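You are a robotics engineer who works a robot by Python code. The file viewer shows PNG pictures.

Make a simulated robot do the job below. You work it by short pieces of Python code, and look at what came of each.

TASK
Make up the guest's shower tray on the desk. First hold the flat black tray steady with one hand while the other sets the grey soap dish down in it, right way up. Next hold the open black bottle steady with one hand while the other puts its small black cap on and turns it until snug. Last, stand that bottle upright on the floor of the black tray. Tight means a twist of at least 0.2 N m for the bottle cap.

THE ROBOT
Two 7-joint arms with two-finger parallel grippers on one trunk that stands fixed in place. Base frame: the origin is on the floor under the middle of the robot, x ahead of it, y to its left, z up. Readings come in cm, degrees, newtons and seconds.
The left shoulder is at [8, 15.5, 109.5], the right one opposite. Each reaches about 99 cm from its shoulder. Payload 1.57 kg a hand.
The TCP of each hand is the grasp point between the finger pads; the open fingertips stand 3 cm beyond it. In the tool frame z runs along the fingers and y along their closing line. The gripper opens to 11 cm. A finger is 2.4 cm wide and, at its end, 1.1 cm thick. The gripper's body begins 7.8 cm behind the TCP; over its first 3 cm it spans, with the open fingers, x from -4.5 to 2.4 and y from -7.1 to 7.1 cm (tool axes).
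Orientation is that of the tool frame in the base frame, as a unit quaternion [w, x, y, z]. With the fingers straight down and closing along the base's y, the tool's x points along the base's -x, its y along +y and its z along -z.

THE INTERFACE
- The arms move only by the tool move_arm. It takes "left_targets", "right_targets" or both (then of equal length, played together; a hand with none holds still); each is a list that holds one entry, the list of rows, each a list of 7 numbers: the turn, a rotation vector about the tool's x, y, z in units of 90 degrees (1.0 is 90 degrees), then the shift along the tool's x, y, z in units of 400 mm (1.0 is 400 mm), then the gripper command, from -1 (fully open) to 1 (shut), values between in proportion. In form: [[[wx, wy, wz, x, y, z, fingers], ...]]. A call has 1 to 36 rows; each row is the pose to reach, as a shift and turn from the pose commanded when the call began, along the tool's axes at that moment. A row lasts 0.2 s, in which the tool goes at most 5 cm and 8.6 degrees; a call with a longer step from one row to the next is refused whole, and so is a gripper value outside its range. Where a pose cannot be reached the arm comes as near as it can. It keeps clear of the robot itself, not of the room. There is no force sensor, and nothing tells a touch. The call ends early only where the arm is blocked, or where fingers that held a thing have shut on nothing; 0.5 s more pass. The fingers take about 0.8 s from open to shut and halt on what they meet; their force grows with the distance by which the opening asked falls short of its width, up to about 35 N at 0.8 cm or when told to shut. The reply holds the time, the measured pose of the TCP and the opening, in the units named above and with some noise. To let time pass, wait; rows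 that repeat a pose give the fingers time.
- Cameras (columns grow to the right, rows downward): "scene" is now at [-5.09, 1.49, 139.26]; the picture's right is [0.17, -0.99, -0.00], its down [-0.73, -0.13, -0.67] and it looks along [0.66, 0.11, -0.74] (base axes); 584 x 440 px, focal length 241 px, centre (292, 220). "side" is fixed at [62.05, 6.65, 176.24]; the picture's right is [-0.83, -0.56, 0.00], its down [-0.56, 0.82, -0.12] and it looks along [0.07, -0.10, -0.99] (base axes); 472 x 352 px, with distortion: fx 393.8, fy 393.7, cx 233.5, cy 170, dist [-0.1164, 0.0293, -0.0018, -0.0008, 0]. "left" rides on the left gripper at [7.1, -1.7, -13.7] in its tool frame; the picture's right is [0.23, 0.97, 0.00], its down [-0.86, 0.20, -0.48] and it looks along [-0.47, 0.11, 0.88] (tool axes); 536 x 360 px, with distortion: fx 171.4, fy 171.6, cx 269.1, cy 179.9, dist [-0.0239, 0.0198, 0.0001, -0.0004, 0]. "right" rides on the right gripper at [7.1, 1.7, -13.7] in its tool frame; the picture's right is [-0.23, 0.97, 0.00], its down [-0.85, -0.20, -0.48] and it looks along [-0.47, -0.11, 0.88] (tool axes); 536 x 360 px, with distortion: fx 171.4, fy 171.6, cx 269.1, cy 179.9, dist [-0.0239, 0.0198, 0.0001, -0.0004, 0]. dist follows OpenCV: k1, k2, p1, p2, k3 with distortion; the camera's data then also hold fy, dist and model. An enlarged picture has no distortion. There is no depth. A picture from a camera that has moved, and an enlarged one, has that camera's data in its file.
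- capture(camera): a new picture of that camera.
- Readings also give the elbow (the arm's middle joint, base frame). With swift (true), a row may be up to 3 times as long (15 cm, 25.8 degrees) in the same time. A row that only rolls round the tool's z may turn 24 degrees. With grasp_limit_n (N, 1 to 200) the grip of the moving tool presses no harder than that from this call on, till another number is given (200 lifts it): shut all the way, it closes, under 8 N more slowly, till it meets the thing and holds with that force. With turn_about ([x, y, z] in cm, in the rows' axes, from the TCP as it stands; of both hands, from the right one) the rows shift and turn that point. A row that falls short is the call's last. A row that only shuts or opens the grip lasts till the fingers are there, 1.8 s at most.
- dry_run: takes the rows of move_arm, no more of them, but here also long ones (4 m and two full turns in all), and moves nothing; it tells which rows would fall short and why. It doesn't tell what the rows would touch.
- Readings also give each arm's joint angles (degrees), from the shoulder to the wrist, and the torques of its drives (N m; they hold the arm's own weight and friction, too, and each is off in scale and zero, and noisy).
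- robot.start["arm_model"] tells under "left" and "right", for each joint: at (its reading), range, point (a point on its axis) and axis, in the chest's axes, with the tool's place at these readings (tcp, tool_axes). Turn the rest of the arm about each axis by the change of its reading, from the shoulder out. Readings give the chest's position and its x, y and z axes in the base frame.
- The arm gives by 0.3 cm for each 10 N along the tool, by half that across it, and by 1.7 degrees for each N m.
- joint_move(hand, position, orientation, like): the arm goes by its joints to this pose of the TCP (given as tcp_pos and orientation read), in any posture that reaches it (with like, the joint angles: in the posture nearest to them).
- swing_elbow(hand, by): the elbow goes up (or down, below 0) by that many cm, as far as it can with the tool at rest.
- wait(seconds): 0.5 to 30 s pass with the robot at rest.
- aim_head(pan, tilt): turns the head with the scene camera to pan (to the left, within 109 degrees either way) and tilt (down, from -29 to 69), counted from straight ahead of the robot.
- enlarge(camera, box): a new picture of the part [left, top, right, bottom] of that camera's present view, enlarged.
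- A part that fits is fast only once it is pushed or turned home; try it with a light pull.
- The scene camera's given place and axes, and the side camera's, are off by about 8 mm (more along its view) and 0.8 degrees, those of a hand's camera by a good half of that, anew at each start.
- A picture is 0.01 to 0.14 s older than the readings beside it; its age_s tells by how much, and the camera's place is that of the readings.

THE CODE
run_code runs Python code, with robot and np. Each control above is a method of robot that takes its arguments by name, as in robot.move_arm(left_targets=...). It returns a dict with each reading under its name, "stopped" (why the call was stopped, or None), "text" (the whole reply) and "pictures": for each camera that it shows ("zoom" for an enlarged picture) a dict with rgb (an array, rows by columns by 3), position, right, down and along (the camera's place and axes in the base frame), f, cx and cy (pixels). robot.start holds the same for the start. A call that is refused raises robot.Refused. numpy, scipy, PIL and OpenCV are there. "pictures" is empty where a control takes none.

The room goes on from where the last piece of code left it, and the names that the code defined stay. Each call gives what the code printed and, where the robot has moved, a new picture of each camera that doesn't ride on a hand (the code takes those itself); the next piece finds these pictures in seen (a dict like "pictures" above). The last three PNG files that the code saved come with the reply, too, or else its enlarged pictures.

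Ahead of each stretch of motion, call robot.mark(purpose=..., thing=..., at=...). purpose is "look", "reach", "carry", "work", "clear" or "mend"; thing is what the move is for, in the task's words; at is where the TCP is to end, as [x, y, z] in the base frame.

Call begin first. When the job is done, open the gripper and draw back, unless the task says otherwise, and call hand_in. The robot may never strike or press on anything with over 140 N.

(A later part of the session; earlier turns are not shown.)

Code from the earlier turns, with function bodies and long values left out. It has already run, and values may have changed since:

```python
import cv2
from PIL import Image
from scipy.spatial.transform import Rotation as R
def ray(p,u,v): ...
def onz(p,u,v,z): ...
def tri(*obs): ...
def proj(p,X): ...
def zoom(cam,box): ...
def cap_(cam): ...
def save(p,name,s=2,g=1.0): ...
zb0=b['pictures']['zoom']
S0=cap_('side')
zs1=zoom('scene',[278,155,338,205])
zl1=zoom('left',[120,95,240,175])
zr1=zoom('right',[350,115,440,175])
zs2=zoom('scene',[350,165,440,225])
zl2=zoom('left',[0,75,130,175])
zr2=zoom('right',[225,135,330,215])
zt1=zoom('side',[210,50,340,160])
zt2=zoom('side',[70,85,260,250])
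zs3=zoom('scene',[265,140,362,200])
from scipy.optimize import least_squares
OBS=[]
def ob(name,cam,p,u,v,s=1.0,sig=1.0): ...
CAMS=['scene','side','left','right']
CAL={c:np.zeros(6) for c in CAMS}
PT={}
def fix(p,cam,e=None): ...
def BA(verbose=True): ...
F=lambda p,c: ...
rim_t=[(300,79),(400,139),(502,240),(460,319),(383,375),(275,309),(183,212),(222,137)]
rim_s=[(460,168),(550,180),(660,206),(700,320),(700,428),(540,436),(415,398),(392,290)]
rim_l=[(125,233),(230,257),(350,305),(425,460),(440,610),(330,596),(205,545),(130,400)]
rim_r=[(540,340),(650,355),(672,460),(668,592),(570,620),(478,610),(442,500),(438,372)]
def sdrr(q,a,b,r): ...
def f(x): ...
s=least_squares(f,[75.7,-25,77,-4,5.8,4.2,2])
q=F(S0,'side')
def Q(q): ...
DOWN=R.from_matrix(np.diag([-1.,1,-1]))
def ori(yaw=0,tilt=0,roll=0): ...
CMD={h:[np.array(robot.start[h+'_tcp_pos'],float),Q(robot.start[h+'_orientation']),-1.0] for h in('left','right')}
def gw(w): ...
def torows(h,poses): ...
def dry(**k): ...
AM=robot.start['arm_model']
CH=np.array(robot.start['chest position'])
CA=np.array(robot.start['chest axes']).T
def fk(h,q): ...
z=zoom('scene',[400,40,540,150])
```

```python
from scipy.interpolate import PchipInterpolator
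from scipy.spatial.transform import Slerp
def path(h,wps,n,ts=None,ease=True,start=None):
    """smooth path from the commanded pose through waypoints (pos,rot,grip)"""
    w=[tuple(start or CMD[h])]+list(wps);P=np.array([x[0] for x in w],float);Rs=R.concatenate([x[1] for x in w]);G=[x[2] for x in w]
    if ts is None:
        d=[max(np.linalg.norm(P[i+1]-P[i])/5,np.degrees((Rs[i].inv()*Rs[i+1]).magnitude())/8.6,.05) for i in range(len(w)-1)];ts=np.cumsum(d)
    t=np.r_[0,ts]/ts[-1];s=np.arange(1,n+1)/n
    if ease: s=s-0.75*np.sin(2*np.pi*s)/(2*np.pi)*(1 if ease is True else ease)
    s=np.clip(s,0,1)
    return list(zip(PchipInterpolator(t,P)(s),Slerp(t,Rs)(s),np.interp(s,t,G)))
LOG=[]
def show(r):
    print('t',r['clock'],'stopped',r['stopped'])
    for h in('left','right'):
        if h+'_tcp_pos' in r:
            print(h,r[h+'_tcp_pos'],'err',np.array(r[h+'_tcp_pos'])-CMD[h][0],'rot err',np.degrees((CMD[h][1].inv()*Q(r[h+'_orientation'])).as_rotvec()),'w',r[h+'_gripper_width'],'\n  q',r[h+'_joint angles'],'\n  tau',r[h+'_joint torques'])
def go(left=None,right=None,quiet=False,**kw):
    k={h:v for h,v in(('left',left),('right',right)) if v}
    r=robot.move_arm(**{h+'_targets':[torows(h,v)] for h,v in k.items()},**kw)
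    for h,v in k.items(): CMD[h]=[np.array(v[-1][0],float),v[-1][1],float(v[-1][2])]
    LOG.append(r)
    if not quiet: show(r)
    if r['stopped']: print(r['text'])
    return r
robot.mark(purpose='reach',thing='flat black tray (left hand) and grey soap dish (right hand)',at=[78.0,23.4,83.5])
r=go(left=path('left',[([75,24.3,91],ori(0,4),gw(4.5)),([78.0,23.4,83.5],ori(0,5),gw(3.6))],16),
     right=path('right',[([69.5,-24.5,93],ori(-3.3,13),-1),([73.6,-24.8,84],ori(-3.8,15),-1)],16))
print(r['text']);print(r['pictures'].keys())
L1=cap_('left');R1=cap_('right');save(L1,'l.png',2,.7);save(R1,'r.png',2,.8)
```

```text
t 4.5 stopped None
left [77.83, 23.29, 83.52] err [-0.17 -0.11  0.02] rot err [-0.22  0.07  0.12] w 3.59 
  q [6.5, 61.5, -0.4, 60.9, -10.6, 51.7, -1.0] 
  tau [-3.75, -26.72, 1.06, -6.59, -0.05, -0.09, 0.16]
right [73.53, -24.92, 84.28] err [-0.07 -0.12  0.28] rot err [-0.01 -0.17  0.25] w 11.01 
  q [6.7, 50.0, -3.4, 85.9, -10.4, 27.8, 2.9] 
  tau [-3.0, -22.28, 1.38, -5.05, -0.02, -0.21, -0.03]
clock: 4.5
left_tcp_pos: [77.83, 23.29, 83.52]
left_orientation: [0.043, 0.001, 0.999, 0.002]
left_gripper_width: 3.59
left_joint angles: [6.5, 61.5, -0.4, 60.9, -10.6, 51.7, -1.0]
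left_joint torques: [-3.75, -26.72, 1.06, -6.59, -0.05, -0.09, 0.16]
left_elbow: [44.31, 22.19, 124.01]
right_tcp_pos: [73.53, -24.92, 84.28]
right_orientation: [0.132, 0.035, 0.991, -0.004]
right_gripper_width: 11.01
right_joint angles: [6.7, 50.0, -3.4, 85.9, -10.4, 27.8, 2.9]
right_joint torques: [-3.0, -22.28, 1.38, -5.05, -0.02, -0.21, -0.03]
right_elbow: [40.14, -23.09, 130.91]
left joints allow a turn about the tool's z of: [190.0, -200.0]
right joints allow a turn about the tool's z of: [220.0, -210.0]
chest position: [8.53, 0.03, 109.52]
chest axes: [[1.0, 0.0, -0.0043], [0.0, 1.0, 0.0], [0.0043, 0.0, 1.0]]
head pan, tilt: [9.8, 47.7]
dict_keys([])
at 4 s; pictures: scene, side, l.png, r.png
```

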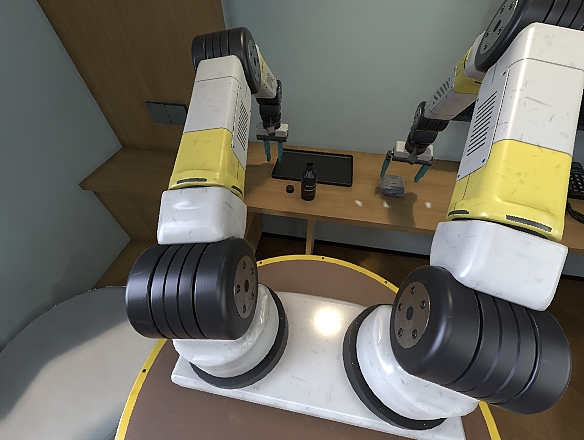

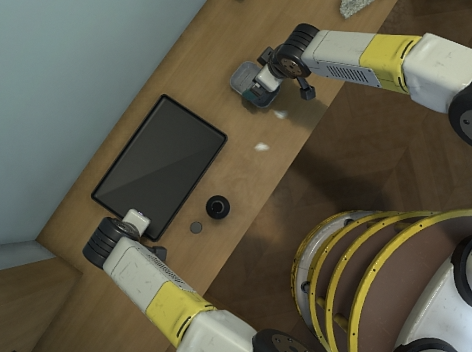

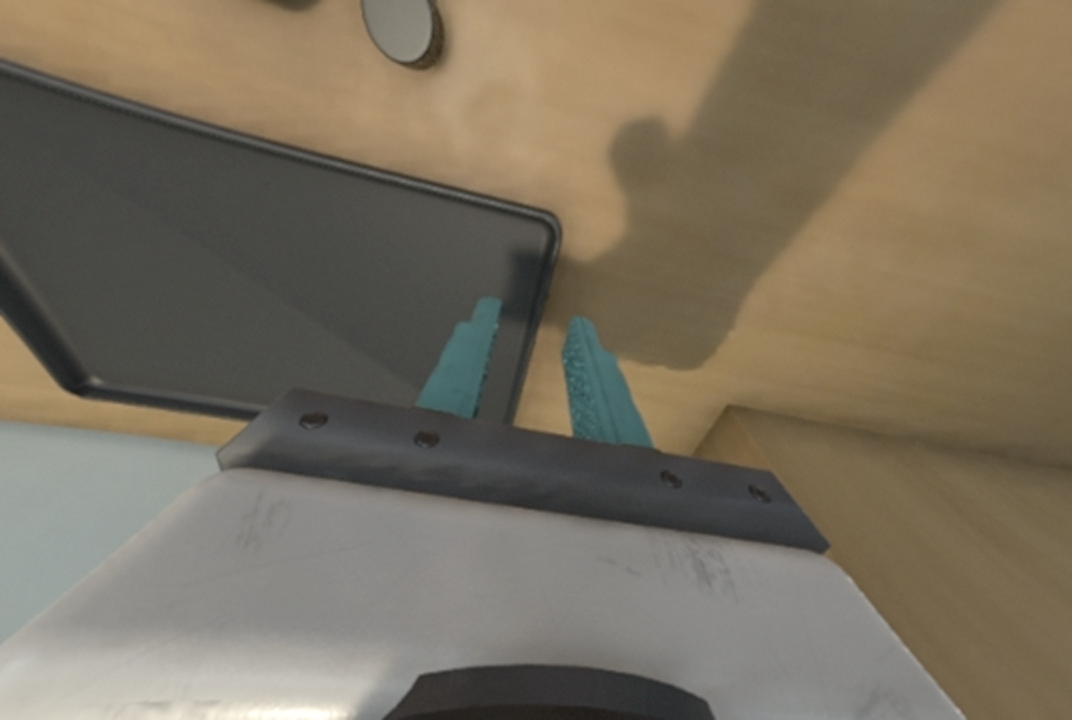

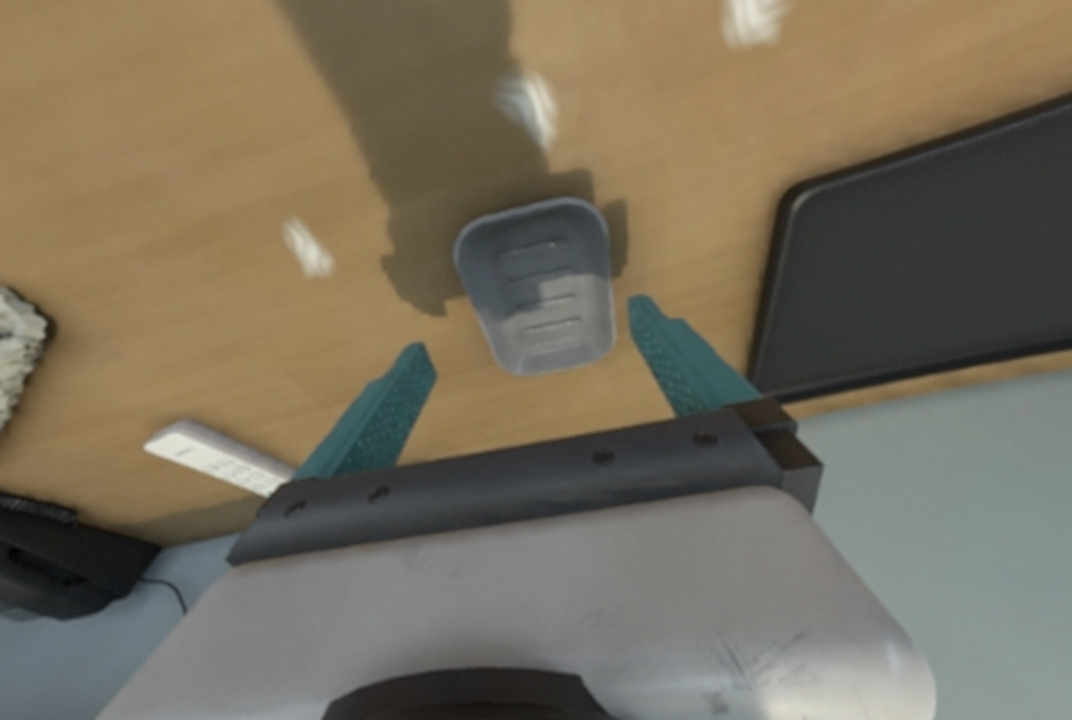

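```python
zl3=zoom('left',[190,85,350,195]);zr3=zoom('right',[190,80,420,215]);zs4=zoom('scene',[245,125,335,205])
save(zl3,'a.png',2,.7);save(zr3,'b.png',2,.7);save(zs4,'c.png',2,.7)
print(L1['position'],zl3['position'],R1['position'],zr3['position'],zs4['position'],zs4['along'])
```

```text
[69.52 21.53 96.68] [69.52 21.53 96.68] [ 63.38 -22.46  95.65] [ 63.38 -22.46  95.65] [ -4.92   1.46 139.26] [ 0.66  0.11 -0.74]
at 4 s; pictures: a.png, b.png, c.png
```

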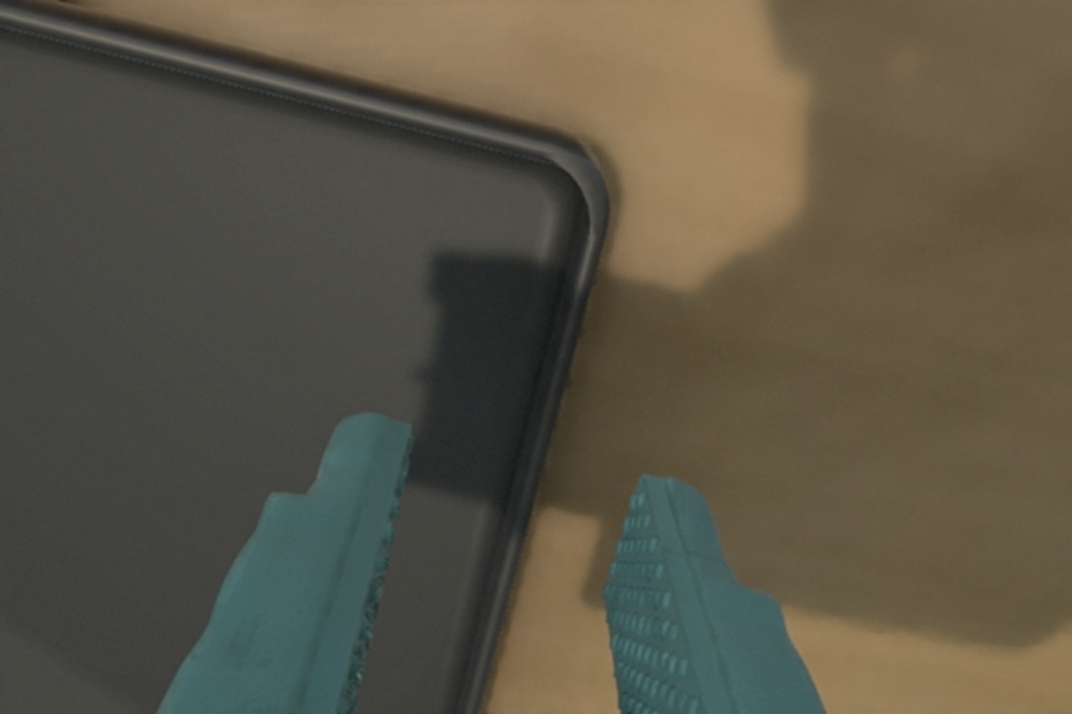

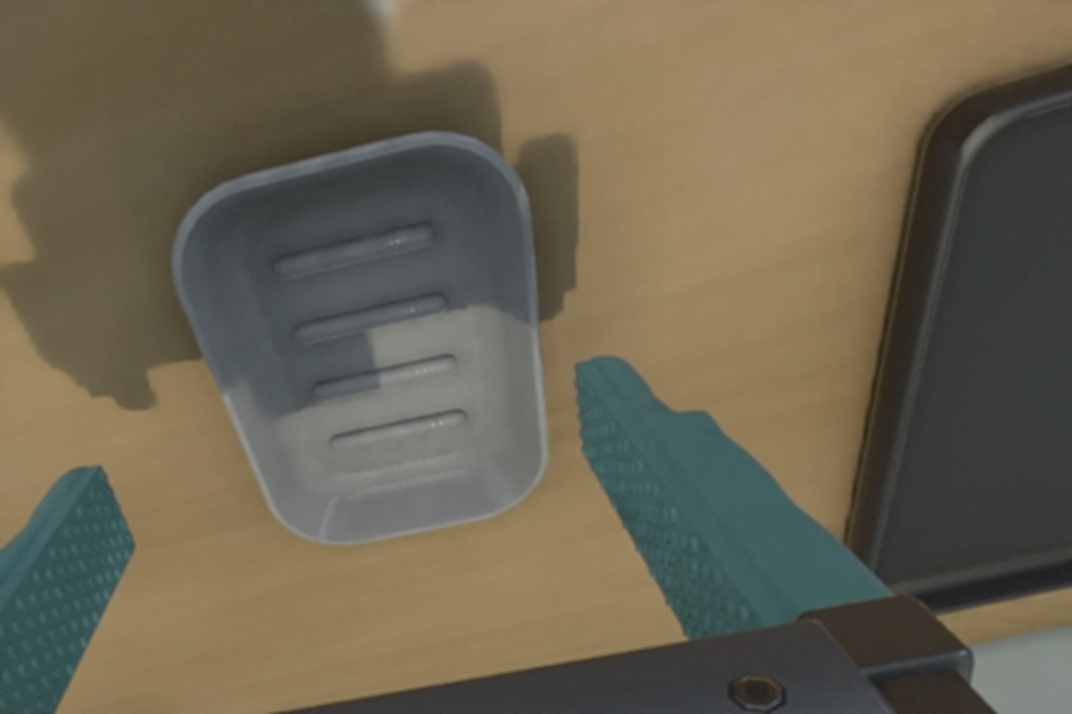

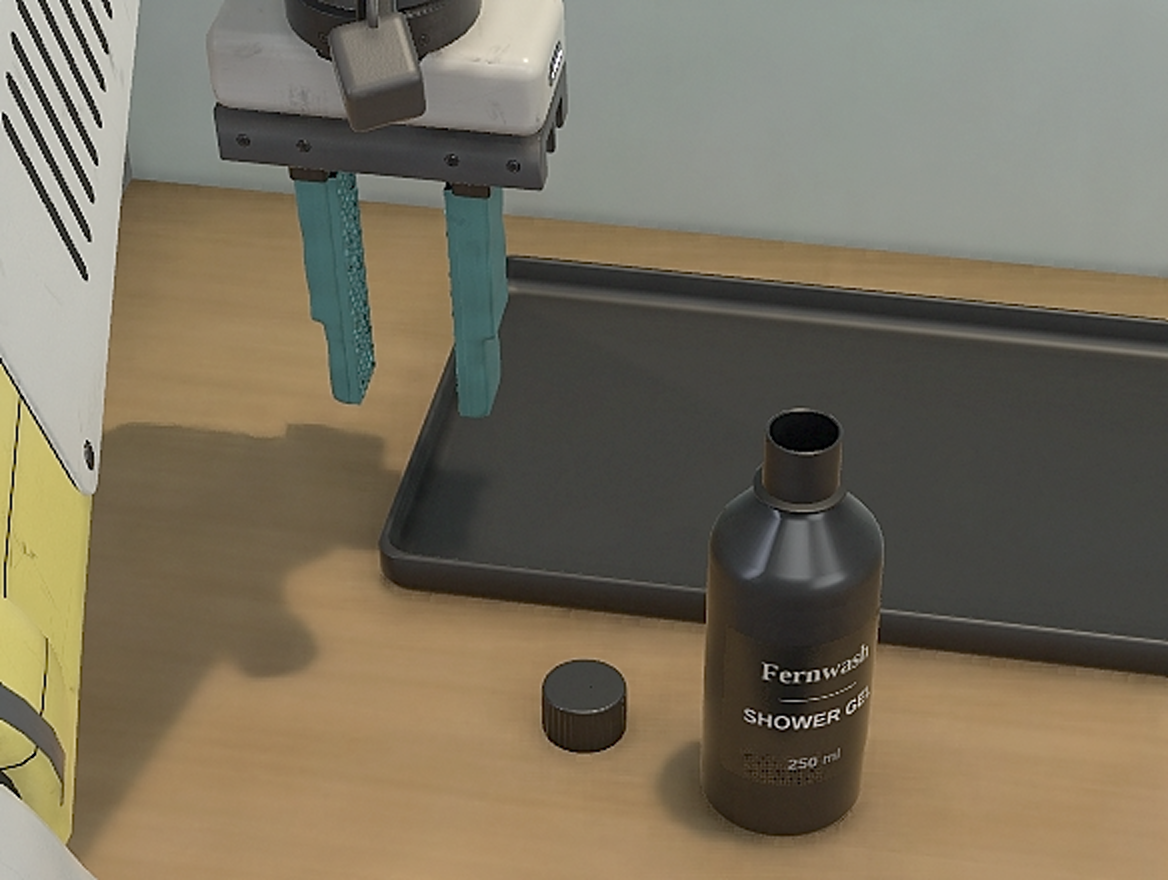

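```python
def toolpt(r,h,v): return np.array(r[h+'_tcp_pos'])+Q(r[h+'_orientation']).apply(v)
r1=LOG[-1]
KN=[('left',zl3,toolpt(r1,'left',[1.2,-1.8,3]),411/2,424/2),('left',zl3,toolpt(r1,'left',[1.2,1.8,3]),643/2,476/2),('left',zl3,toolpt(r1,'left',[-1.2,1.8,3]),604/2,592/2),
('right',zr3,toolpt(r1,'right',[1.2,5.5,3]),577/2,364/2),('right',zr3,toolpt(r1,'right',[1.2,-5.5,3]),101/2,466/2),('right',zr3,toolpt(r1,'right',[-1.2,-5.5,3]),134/2,545/2),('right',zr3,toolpt(r1,'right',[-1.2,5.5,3]),582/2,450/2),
('scene',zs4,toolpt(r1,'left',[1.2,1.8,3]),360/2,404/2),('scene',zs4,toolpt(r1,'left',[1.2,-1.8,3]),460/2,415/2),('left',zl1,toolpt(robot.start,'left',[1.2,-5.5,3]),630/1.5,317/1.5)]
for c,p,X,u,v in KN: print(c,proj(p,X)[0]-[u,v],proj(F(p,c),X)[0]-[u,v],'px/cm',p['f']/((X-p['position'])@p['along']))
for n,q in {'rn+':(426,233),'rn-':(283,267),'rf+':(460,416),'rf-':(337,442),'nr':(972,128)}.items(): ob(n,'right',zr3,*q,2,2 if n=='nr' else 1)
ob('nl','left',zl3,588,168,2,3);ob('sp3','right',R1,307,249,2,1)
BA()
```

```text
left [15.4   1.75] [ 8.97 -5.2 ] px/cm 31.537435589757557
left [8.52 0.13] [ 3.77 -7.02] px/cm 30.85937454429426
left [8.3  5.82] [ 3.82 -0.2 ] px/cm 29.04421477066765
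right [ 11.84 -16.31] [ 11.95 -10.26] px/cm 23.440658814517313
right [  7.56 -13.6 ] [ 14.53 -10.64] px/cm 21.897950486403744
right [ 9.58 -8.72] [15.44 -7.1 ] px/cm 20.62727893475378
right [14.1  -8.67] [13.84 -4.41] px/cm 21.990571273096887
scene [ 0.34 10.98] [-5.01 -2.64] px/cm 13.21195078784221
scene [-3.12 10.44] [-7.76 -2.91] px/cm 13.26574297543513
left [26.41 -4.1 ] [ 14.61 -13.61] px/cm 44.57433626363684
scene [ 0.42 -0.17  1.76 -0.23 -0.07 -0.34] [0.3  0.33 0.35 0.19 0.17 0.16]
side [-0.13  0.22  0.   -0.56  0.55  0.17] [0.35 0.35 0.31 0.21 0.21 0.17]
left [ 0.02  0.1   0.04 -0.17  0.13  0.33] [0.21 0.2  0.27 0.19 0.16 0.16]
right [-0.1  -0.19 -0.63 -0.01  0.33 -0.28] [0.21 0.2  0.25 0.12 0.08 0.16]
cap [67.12 14.54 76.77] [0.24 0.2  0.3 ]
fl [93.7  23.2  76.64] [0.31 0.25 0.29]
fr [93.77 -9.03 76.65] [0.29 0.23 0.29]
mouth [65.15  7.24 89.76] [0.22 0.18 0.26]
nl [73.51 23.19 76.64] [0.25 0.22 0.29]
nr [73.55 -8.96 76.64] [0.24 0.2  0.29]
rf+ [ 78.56 -22.7   75.76] [0.25 0.21 0.31]
rf- [ 78.29 -26.72  75.78] [0.26 0.22 0.31]
rn+ [ 72.35 -22.3   75.72] [0.24 0.2  0.3 ]
rn- [ 72.06 -26.28  75.79] [0.24 0.21 0.31]
sp1 [ 64.77 -12.02  75.1 ] [0.24 0.2  0.3 ]
sp2 [ 65.46 -22.3   75.09] [0.24 0.21 0.3 ]
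sp3 [ 68.34 -37.54  75.1 ] [0.25 0.24 0.3 ]
rms 0.4434459528121866
at 4 s; pictures: none, as the robot has not moved
```

```python
EXTRA=[]
def BA():
    names=sorted({o[0] for o in OBS})
    X0=[tri(*[(o[2],o[3],o[4]) for o in OBS if o[0]==n])[0] for n in names]
    views={}
    for o in OBS:
        if o[1]!='side': views.setdefault((o[1],tuple(o[2]['position'])),len(views))
    nv=len(views)
    def f(x):
        E={c:x[6*i:6*i+6] for i,c in enumerate(CAMS)};V=x[26:26+6*nv].reshape(-1,6);P=dict(zip(names,x[26+6*nv:].reshape(-1,3)));r=[]
        for n,c,p,u,v,s in OBS:
            k=views.get((c,tuple(p['position'])));e=E[c]+(V[k] if k is not None else 0)
            r+=list((proj(fix(p,c,e),P[n])[0]-[u,v])/s)
        for c,p,rd,h,t,u,v in KN:
            X=toolpt(rd,h,[t[0]*x[24],t[1],x[25]])
            r+=list((proj(fix(p,c,E[c]),X)[0]-[u,v])/1.5)
        for c in CAMS:
            k=1 if c in('scene','side') else .55
            r+=list(E[c]/(k*np.array([.6,.6,1.1,.55,.55,.55])))
        r+=[(x[24]-1.15)/.1,(x[25]-3)/.05]+list((V/[.04,.04,.04,.08,.08,.08]).ravel())
        r+=[(P['sp1'][2]-P[k][2])/.03 for k in('sp2','sp3')]+[(P['nr'][2]-P[k][2])/.05 for k in('nl','fl','fr')]
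        for g in EXTRA: r+=g(P)
        return np.array(r)
    s=least_squares(f,np.r_[np.zeros(24),1.2,3,np.zeros(6*nv),np.ravel(X0)])
    sd=np.sqrt(np.diag(np.linalg.inv(s.jac.T@s.jac)))
    for i,c in enumerate(CAMS): CAL[c]=s.x[6*i:6*i+6];print(c,CAL[c],sd[6*i:6*i+6])
    print('tip',s.x[24:26])
    for n,X,d in zip(names,s.x[26+6*nv:].reshape(-1,3),sd[26+6*nv:].reshape(-1,3)): PT[n]=X;print(n,X,d)
    rr=s.fun[:2*len(OBS)].reshape(-1,2);print('rms',rr.std(),'known',s.fun[2*len(OBS):2*len(OBS)+2*len(KN)])
    for o,e in zip(OBS,rr):
        if np.abs(e).max()>2: print('out',o[0],o[1],e)
KN=[('left',zl3,r1,'left',(1,-1.8),411/2,424/2),('left',zl3,r1,'left',(1,1.8),643/2,476/2),('left',zl3,r1,'left',(-1,1.8),604/2,592/2),
('right',zr3,r1,'right',(1,5.5),577/2,364/2),('right',zr3,r1,'right',(1,-5.5),101/2,466/2),('right',zr3,r1,'right',(-1,-5.5),134/2,545/2),('right',zr3,r1,'right',(-1,5.5),582/2,450/2),
('scene',zs4,r1,'left',(1,1.8),360/2,404/2),('scene',zs4,r1,'left',(1,-1.8),460/2,415/2),('left',zl1,robot.start,'left',(1,-5.5),630/1.5,317/1.5),
('scene',z,robot.start,'right',(1,5.5),166/2,783/2),('scene',z,robot.start,'right',(1,-5.5),589/2,821/2),('scene',z,robot.start,'right',(-1,-5.5),564/2,779/2)]
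BA()
rim_r2=[(310,157),(490,148),(535,300),(535,490),(420,533),(295,533),(220,390),(185,222)]
def f(x):
    r=[]
    for p,c,pts in[(zt1,'side',rim_t),(zs2,'scene',rim_s),(zl2,'left',rim_l),(zr2,'right',rim_r),(zr3,'right',rim_r2)]:
        for u,v in pts:
            X=onz(F(p,c),u/2,v/2,x[2])-x[:3];q=R.from_euler('z',-x[3],degrees=True).apply(X)[:2];r.append(sdrr(q,*x[4:]))
    return r
s=least_squares(f,[75.7,-25,77,-4,5.8,4.2,2]);print(s.x,np.std(s.fun))
zr_=PT['nl'][2]
for u,v in [(583,330),(560,330),(528,540),(505,535),(482,712),(462,708)]: print(onz(F(zl3,'left'),u/2,v/2,zr_))
```

```text
scene [-0.02 -0.2   2.44 -0.18 -0.07 -0.29] [0.19 0.19 0.11 0.13 0.12 0.12]
side [-0.26  0.59  0.56 -0.55  0.45  0.22] [0.35 0.35 0.21 0.2  0.21 0.13]
left [ 0.32 -0.08  0.51 -0.38  0.1   0.4 ] [0.05 0.07 0.11 0.19 0.14 0.12]
right [ 0.39 -0.53 -0.31 -0.1   0.31 -0.18] [0.06 0.07 0.1  0.15 0.13 0.11]
tip [1.06 2.98]
cap [67.22 14.93 76.5 ] [0.1  0.06 0.15]
fl [93.73 23.54 76.35] [0.18 0.13 0.15]
fr [93.77 -8.59 76.36] [0.17 0.12 0.15]
mouth [65.21  7.66 89.46] [0.07 0.05 0.11]
nl [73.59 23.54 76.37] [0.1  0.08 0.15]
nr [73.63 -8.53 76.35] [0.11 0.08 0.15]
rf+ [ 78.6  -22.2   75.48] [0.13 0.07 0.17]
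rf- [ 78.31 -26.2   75.49] [0.13 0.08 0.18]
rn+ [ 72.41 -21.8   75.42] [0.11 0.07 0.16]
rn- [ 72.11 -25.75  75.49] [0.11 0.07 0.17]
sp1 [ 64.87 -11.54  74.79] [0.11 0.08 0.16]
sp2 [ 65.54 -21.78  74.79] [0.11 0.08 0.16]
sp3 [ 68.41 -36.98  74.8 ] [0.12 0.11 0.16]
rms 0.4591219199842379 known [ 0.72  1.62 -1.56  0.45  0.02  0.49 -0.54  0.21 -0.02  0.02 -0.07 -0.87
  0.83  0.41  0.76 -0.21 -0.8  -0.35  0.71 -2.15  0.99 -0.15 -0.85 -0.54
 -0.36  0.48]
[ 75.35 -23.94  77.12  -4.23   6.24   4.43   2.58] 0.07772458131966462
[76.29 24.13 76.37]
[76.38 23.72 76.37]
[80.85 24.12 76.37]
[80.84 23.63 76.37]
[85.52 24.09 76.37]
[85.51 23.62 76.37]
at 4 s; pictures: none, as the robot has not moved
```

```python
def sync(r,hs=('left','right'),k=1.0):
    for h in hs:
        CMD[h][0]=CMD[h][0]+k*(np.array(r[h+'_tcp_pos'])-CMD[h][0])
        CMD[h][1]=CMD[h][1]*R.from_rotvec(k*(CMD[h][1].inv()*Q(r[h+'_orientation'])).as_rotvec())
def grip(h,g): return [(CMD[h][0],CMD[h][1],g)]
sync(r1,k=.8)
robot.mark(purpose='reach',thing='flat black tray (left hand) and grey soap dish (right hand)',at=[78.2,23.88,78.7])
r=go(left=path('left',[([78.2,23.88,78.7],ori(0,5),gw(2.6))],7),
     right=path('right',[([74.2,-23.88,81.7],ori(-4.2,15),-1),([74.97,-23.92,78.55],ori(-4.2,15),-1)],7))
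zl4=zoom('left',[190,85,350,195]);zr4=zoom('right',[170,90,370,225]);zs5=zoom('scene',[255,145,315,195])
save(zl4,'a.png',1.5,.7);save(zr4,'b.png',1.5,.7);save(zs5,'c.png',1.5,.7)
```

```text
t 6.1 stopped None
left [78.07, 23.98, 78.72] err [-0.13  0.1   0.02] rot err [ 0.23 -0.04  0.1 ] w 2.58 
  q [7.7, 66.8, -0.3, 58.0, -10.5, 49.1, -1.8] 
  tau [-3.65, -27.72, 1.14, -5.86, -0.05, -0.26, 0.12]
right [74.94, -23.94, 78.52] err [-0.03 -0.02 -0.03] rot err [-0.11 -0.06 -0.14] w 11.01 
  q [6.2, 57.6, -3.9, 81.5, -10.4, 24.8, 3.8] 
  tau [-3.35, -24.35, 1.3, -4.31, -0.04, -0.34, -0.01]
at 6 s; pictures: scene, side, a.png, b.png, c.png
```

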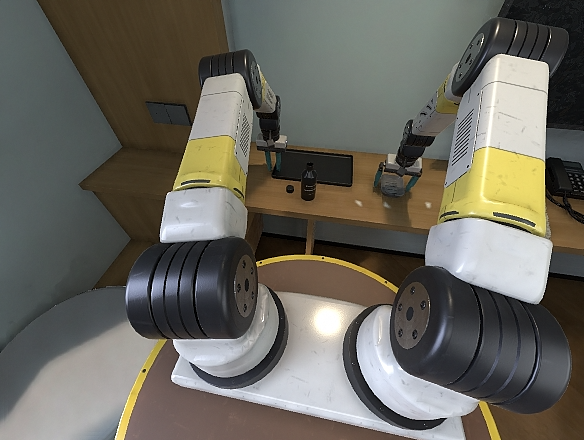

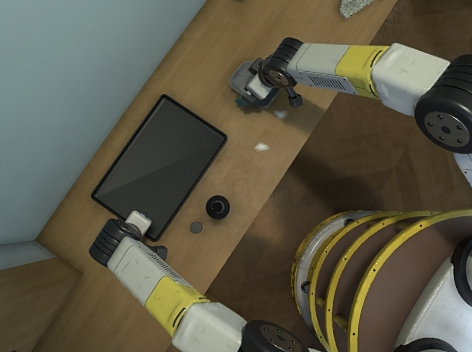

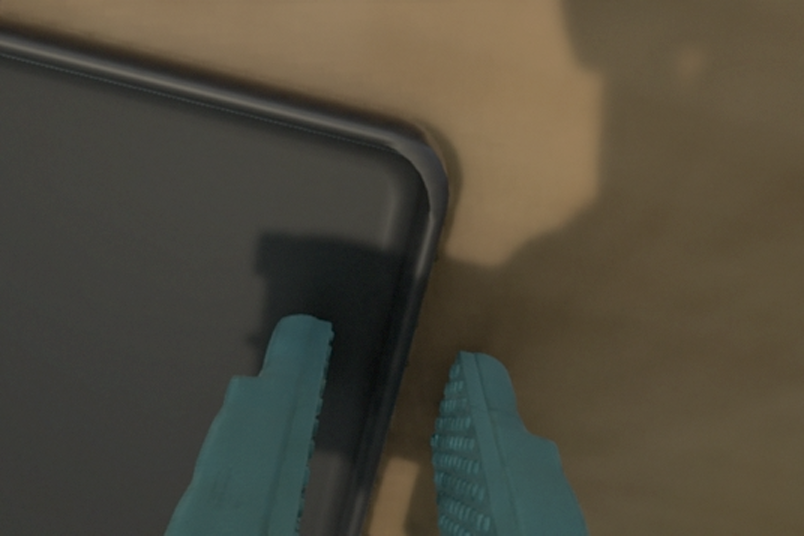

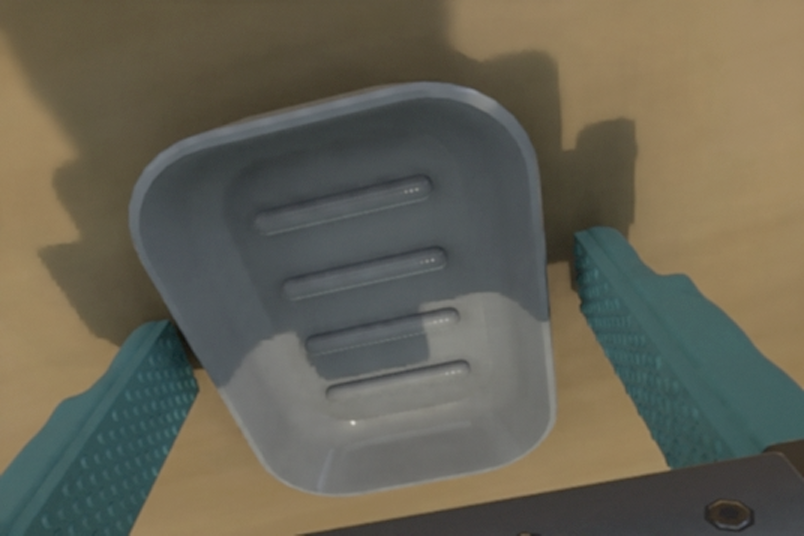

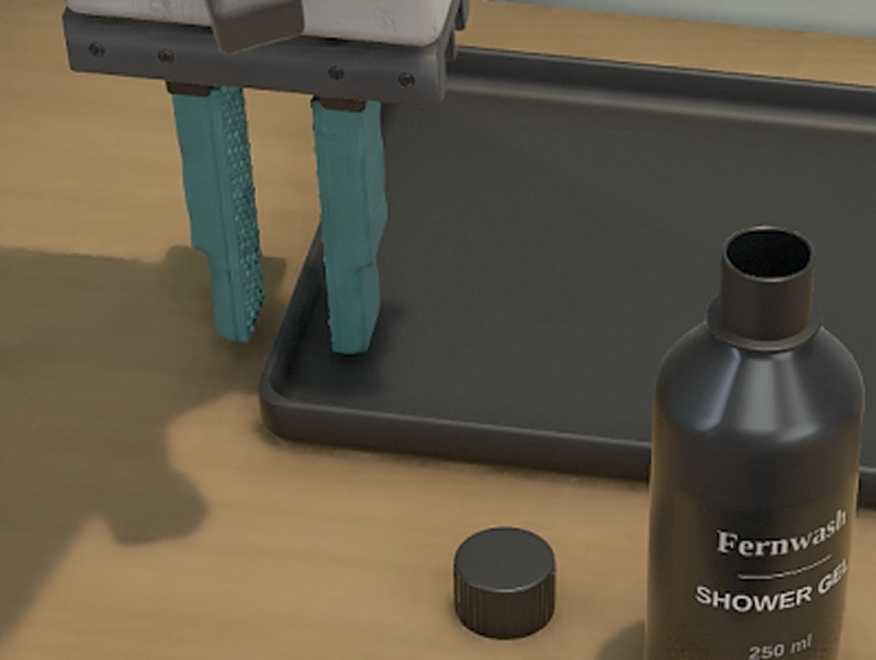

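```python
r2=LOG[-1]
for n,q in {'rn+':(420,186),'rn-':(266,222),'rf+':(462,368),'rf-':(334,393)}.items(): ob(n,'right',zr4,*q,1.5,1.3)
ob('nl','left',zl4,427,160,1.5,3)
ob('mouth','scene',zs5,767,253,1.5);ob('cap','scene',zs5,504,559,1.5)
KN+=[('scene',zs5,r2,'left',(1,1.3),249/1.5,342/1.5),('scene',zs5,r2,'left',(1,-1.3),333/1.5,352/1.5)]
robot.mark(purpose='reach',thing='flat black tray (left hand holds it) and grey soap dish (right hand)',at=[74.97,-23.92,78.55])
r=go(left=grip('left',1),right=grip('right',1),grasp_limit_n=15)
save(zoom('left',[190,85,350,195]),'a.png',1.5,.7);zr5=zoom('right',[170,90,370,225]);save(zr5,'b.png',1.5,.7);save(zoom('scene',[255,135,425,215]),'c.png',1.5,.7)
BA()
```

```text
t 8.5 stopped None
left [78.28, 23.8, 78.7] err [ 0.08 -0.08  0.  ] rot err [-0.01 -0.27 -0.23] w 0.37 
  q [7.6, 66.6, -0.5, 58.6, -10.5, 48.6, -1.4] 
  tau [-3.35, -27.95, 0.86, -5.87, 0.0, -0.54, 0.23]
right [74.96, -23.96, 78.53] err [-0.01 -0.04 -0.02] rot err [-0.22  0.17 -0.13] w 8.95 
  q [6.3, 57.6, -3.8, 81.2, -10.4, 25.3, 3.7] 
  tau [-3.44, -23.66, 1.32, -4.8, -0.03, -0.32, -0.04]
scene [ 0.03 -0.21  2.31 -0.2  -0.17 -0.26] [0.18 0.18 0.09 0.11 0.1  0.11]
side [-0.23  0.57  0.45 -0.55  0.41  0.22] [0.35 0.35 0.2  0.2  0.21 0.13]
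left [ 0.31 -0.09  0.5  -0.43  0.14  0.41] [0.05 0.06 0.11 0.18 0.13 0.12]
right [ 0.42 -0.53 -0.33 -0.11  0.26 -0.17] [0.06 0.06 0.1  0.13 0.12 0.11]
tip [1.06 2.98]
cap [67.25 14.96 76.46] [0.09 0.05 0.13]
fl [93.82 23.6  76.29] [0.17 0.12 0.14]
fr [93.85 -8.59 76.3 ] [0.16 0.11 0.14]
mouth [65.23  7.67 89.45] [0.07 0.05 0.1 ]
nl [73.67 23.58 76.31] [0.08 0.06 0.14]
nr [73.67 -8.52 76.3 ] [0.1  0.07 0.13]
rf+ [ 78.67 -22.25  75.38] [0.11 0.06 0.14]
rf- [ 78.38 -26.25  75.4 ] [0.12 0.07 0.15]
rn+ [ 72.47 -21.86  75.31] [0.09 0.05 0.14]
rn- [ 72.16 -25.77  75.41] [0.1  0.06 0.15]
sp1 [ 64.91 -11.56  74.7 ] [0.1  0.08 0.14]
sp2 [ 65.59 -21.81  74.7 ] [0.1  0.08 0.14]
sp3 [ 68.43 -37.04  74.71] [0.11 0.1  0.14]
rms 0.4809635234917768 known [ 0.69  1.61 -1.66  0.4  -0.09  0.46 -0.84  0.19 -0.05  0.01 -0.08 -0.88
  0.57  0.4   1.89 -0.16  0.28 -0.33  0.75 -2.11  0.96 -0.14 -0.94 -0.67
 -0.41  0.33 -0.01  0.19 -2.08 -0.43]
at 9 s; pictures: scene, side, a.png, b.png, c.png
```

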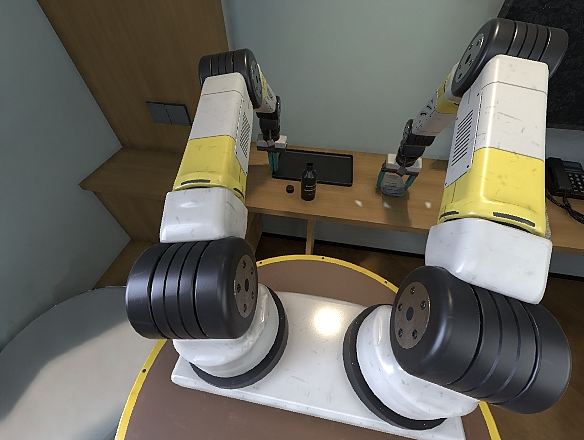

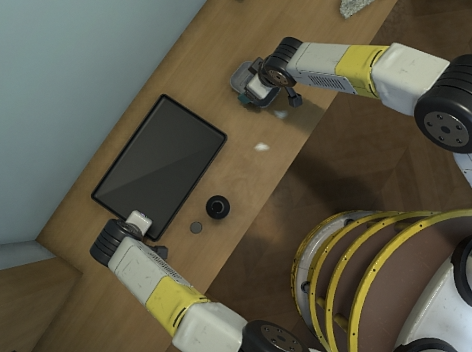

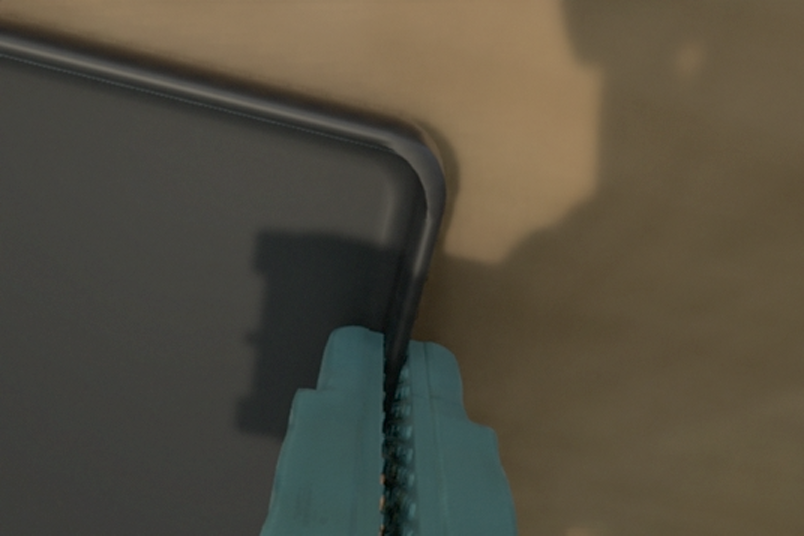

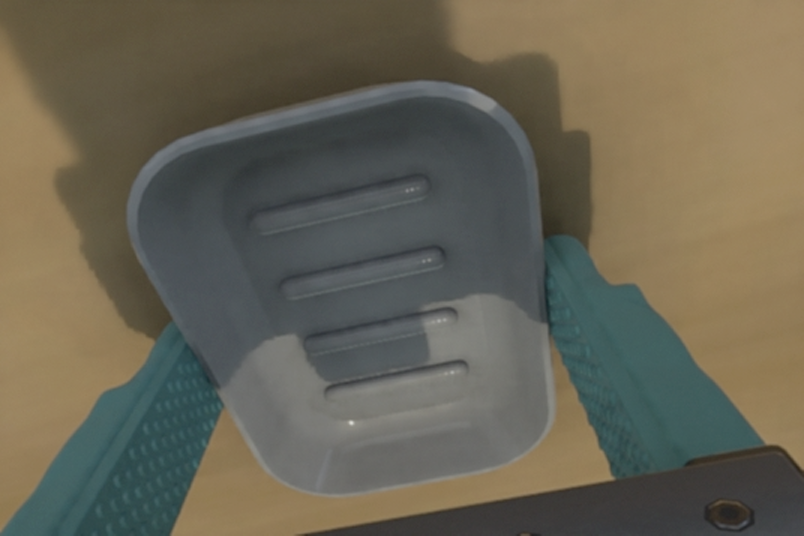

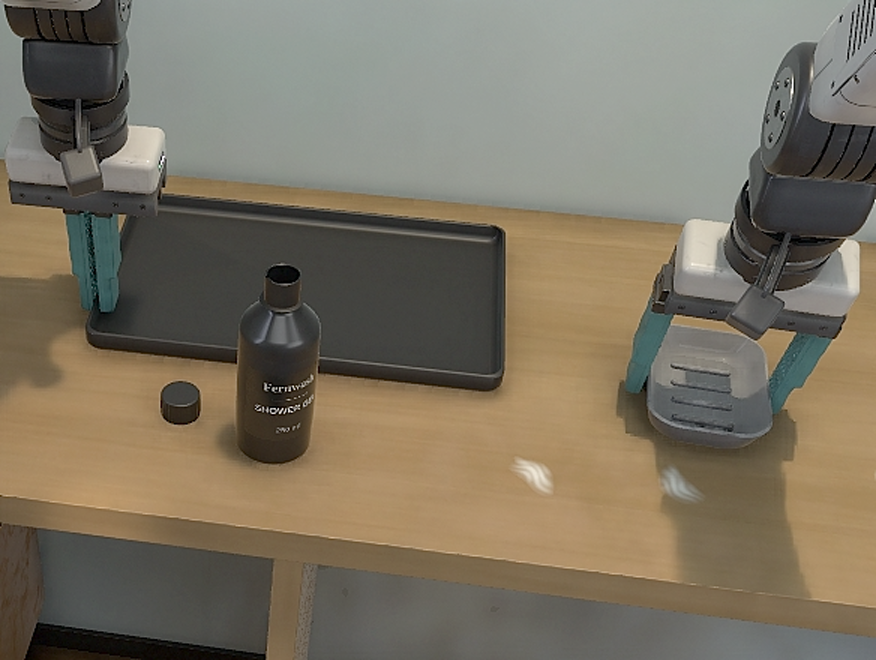

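```python
robot.mark(purpose='carry',thing='grey soap dish into the black tray',at=[83.3,-0.5,78.95])
r=go(right=path('right',[([75.2,-23.3,81.2],ori(-4.2,15),1),([78.6,-14,84],ori(-2.5,15),1),([82.8,-2,82.8],ori(-.2,15),1),([83.3,-0.5,80.2],ori(0,15),1)],16,ts=[4,12,21,25]))
zr6=zoom('right',[170,90,370,225]);save(zr6,'b.png',1.5,.7);save(zoom('scene',[255,130,375,210]),'c.png',1.5,.7)
```

```text
t 10.6 stopped stopped in row 9 (right hand): the held thing left the tool; the commanded pose is now the measured one
left [78.33, 23.83, 78.7] err [ 0.13 -0.05  0.  ] rot err [-0.01 -0.27 -0.23] w 0.37 
  q [7.5, 66.6, -0.5, 58.5, -10.5, 48.6, -1.4] 
  tau [-3.4, -27.35, 1.49, -6.38, 0.16, -0.09, 0.17]
right [79.88, -10.96, 83.69] err [ -3.42 -10.46   3.49] rot err [0.69 0.05 1.76] w 8.68 
  q [-7.0, 60.1, -5.7, 69.3, -9.7, 36.7, 12.4] 
  tau [-3.28, -24.67, 1.13, -5.41, 0.02, -0.28, -0.06]
clock: 10.6
left_tcp_pos: [78.33, 23.83, 78.7]
left_orientation: [0.046, -0.002, 0.999, 0.0]
left_gripper_width: 0.37
left_joint angles: [7.5, 66.6, -0.5, 58.5, -10.5, 48.6, -1.4]
left_joint torques: [-3.4, -27.35, 1.49, -6.38, 0.16, -0.09, 0.17]
left_elbow: [45.44, 22.17, 120.49]
right_tcp_pos: [79.88, -10.96, 83.69]
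right_orientation: [0.13, 0.016, 0.991, -0.004]
right_gripper_width: 8.68
right_joint angles: [-7.0, 60.1, -5.7, 69.3, -9.7, 36.7, 12.4]
right_joint torques: [-3.28, -24.67, 1.13, -5.41, 0.02, -0.28, -0.06]
right_elbow: [43.59, -14.21, 125.87]
right joints allow a turn about the tool's z of: [200.0, -210.0]
chest position: [8.32, 0.05, 109.43]
chest axes: [[1.0, -0.0004, -0.0046], [0.0004, 1.0, -0.0006], [0.0046, 0.0006, 1.0]]
head pan, tilt: [9.8, 47.7]
stopped in row 9 (right hand): the held thing left the tool; the commanded pose is now the measured one
at 11 s; pictures: scene, side, b.png, c.png
```

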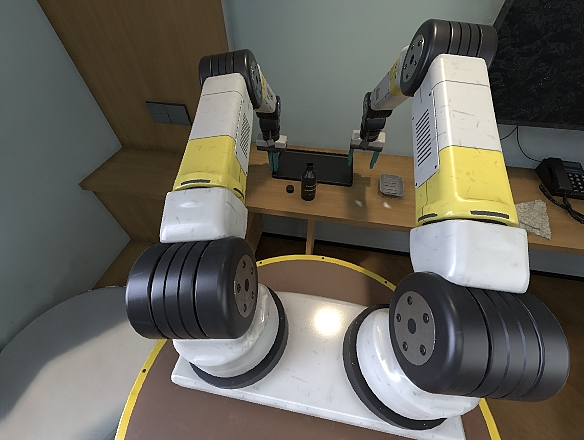

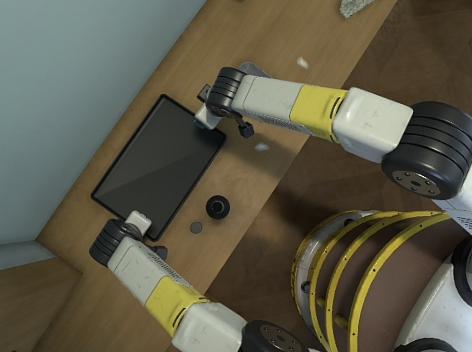

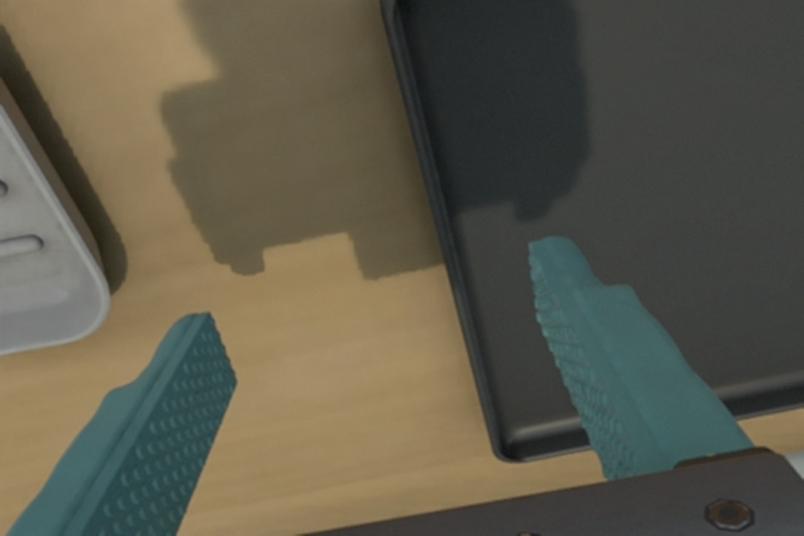

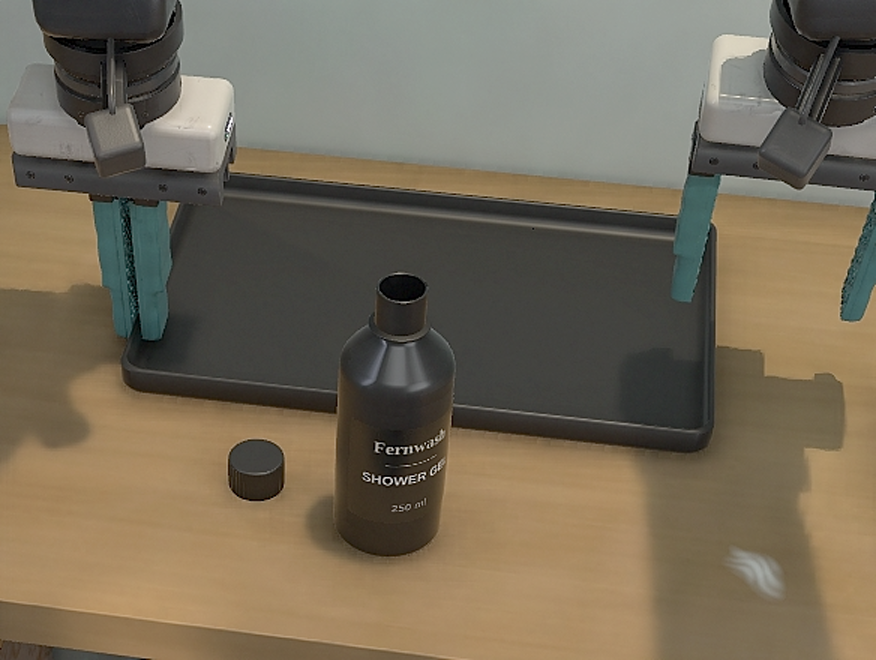

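```python
r3=LOG[-1];sync(r3,hs=('right',))
zs6=zoom('scene',[350,165,440,225]);zr7=zoom('right',[40,70,240,205])
def outline(x,n=200):
    cx,cy,cz,yaw,a,b,rr=x;P=[]
    for k,(sx,sy) in enumerate([(1,1),(-1,1),(-1,-1),(1,-1)]):
        for t in np.linspace(k*np.pi/2,(k+1)*np.pi/2,10): P.append([sx*(a-rr)+rr*np.cos(t),sy*(b-rr)+rr*np.sin(t),0])
    return R.from_euler('z',yaw,degrees=True).apply(P)+[cx,cy,cz]
def overlay(p,cam,curves,name,s=2,g=.8):
    im=cv2.resize((255*(p['rgb']/255.)**g).astype(np.uint8),None,fx=s,fy=s,interpolation=cv2.INTER_CUBIC)
    for C in curves:
        for u,v in proj(F(p,cam),C)*s: cv2.circle(im,(int(round(u)),int(round(v))),1,(255,0,0),-1)
    Image.fromarray(im).save(name)
DISH=s.x.copy()
overlay(zs6,'scene',[outline(DISH)],'a.png');overlay(zr7,'right',[outline(DISH)],'b.png')
```

```text
at 13 s; pictures: a.png, b.png
```

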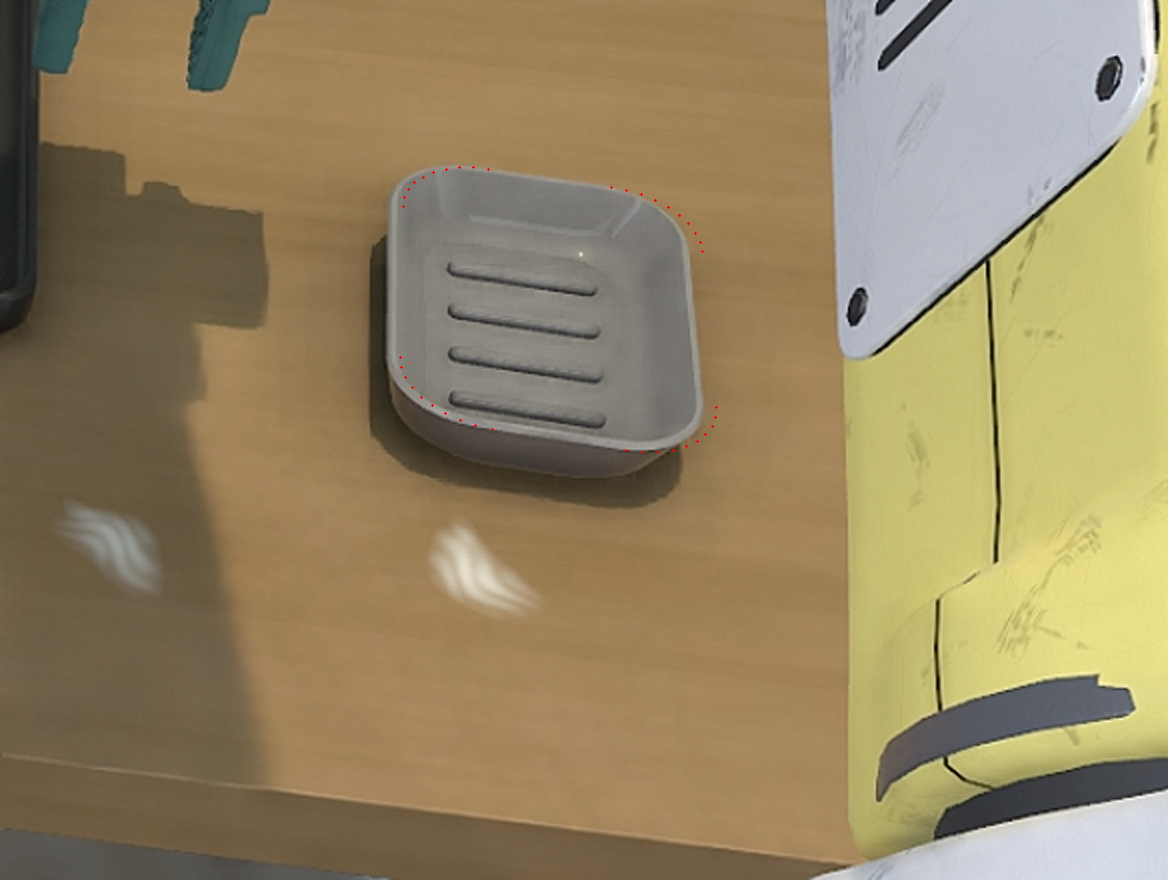

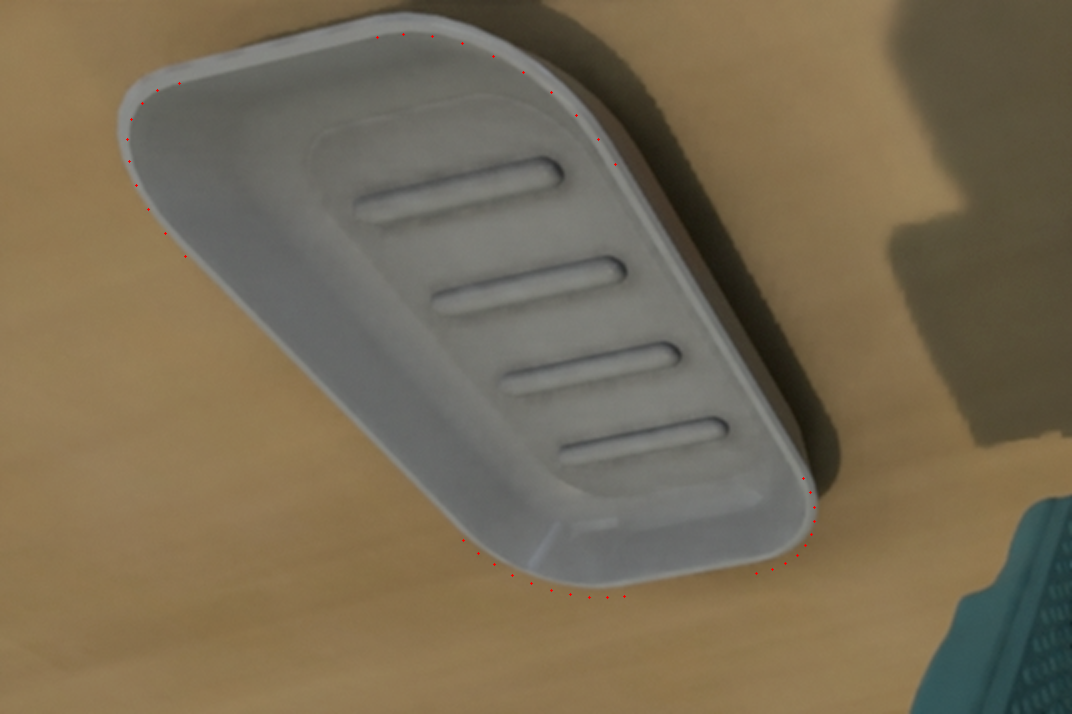

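```python
c=robot.capture(camera='right');print(c['text']);R2=c['pictures']['right'];save(R2,'r.png',2,.8)
zs7=zoom('scene',[370,168,415,202]);save(zs7,'a.png',2,.6)
# dish rim in the tool frame while it was gripped
rg=LOG[-2]
for u,v in [(547,290),(541,200),(554,410),(195,350),(145,275),(250,440),(300,107),(420,483)]:
    for zz in (76.8,77.1,77.4):
        X=onz(F(zr5,'right'),u/1.5,v/1.5,zz);print(Q(rg['right_orientation']).inv().apply(X-rg['right_tcp_pos']),end=' ')
    print()
```

```text
taken
[0.47 4.35 1.68] [0.63 4.3  1.33] [0.8  4.25 0.97] 
[2.94 4.38 1.03] [3.05 4.33 0.69] [3.15 4.28 0.35] 
[-3.88  4.26  2.83] [-3.61  4.21  2.45] [-3.35  4.17  2.07] 
[ 0.88 -4.61  1.54] [ 1.03 -4.46  1.19] [ 1.19 -4.3   0.84] 
[ 3.26 -4.75  0.91] [ 3.36 -4.59  0.58] [ 3.46 -4.43  0.24] 
[-2.71 -4.55  2.49] [-2.47 -4.39  2.12] [-2.23 -4.24  1.75] 
[ 6.07 -0.09  0.18] [ 6.1  -0.04 -0.14] [ 6.14  0.02 -0.46] 
[-6.11 -0.17  3.41] [-5.79 -0.11  3.01] [-5.47 -0.06  2.62]
at 15 s; pictures: r.png, a.png
```

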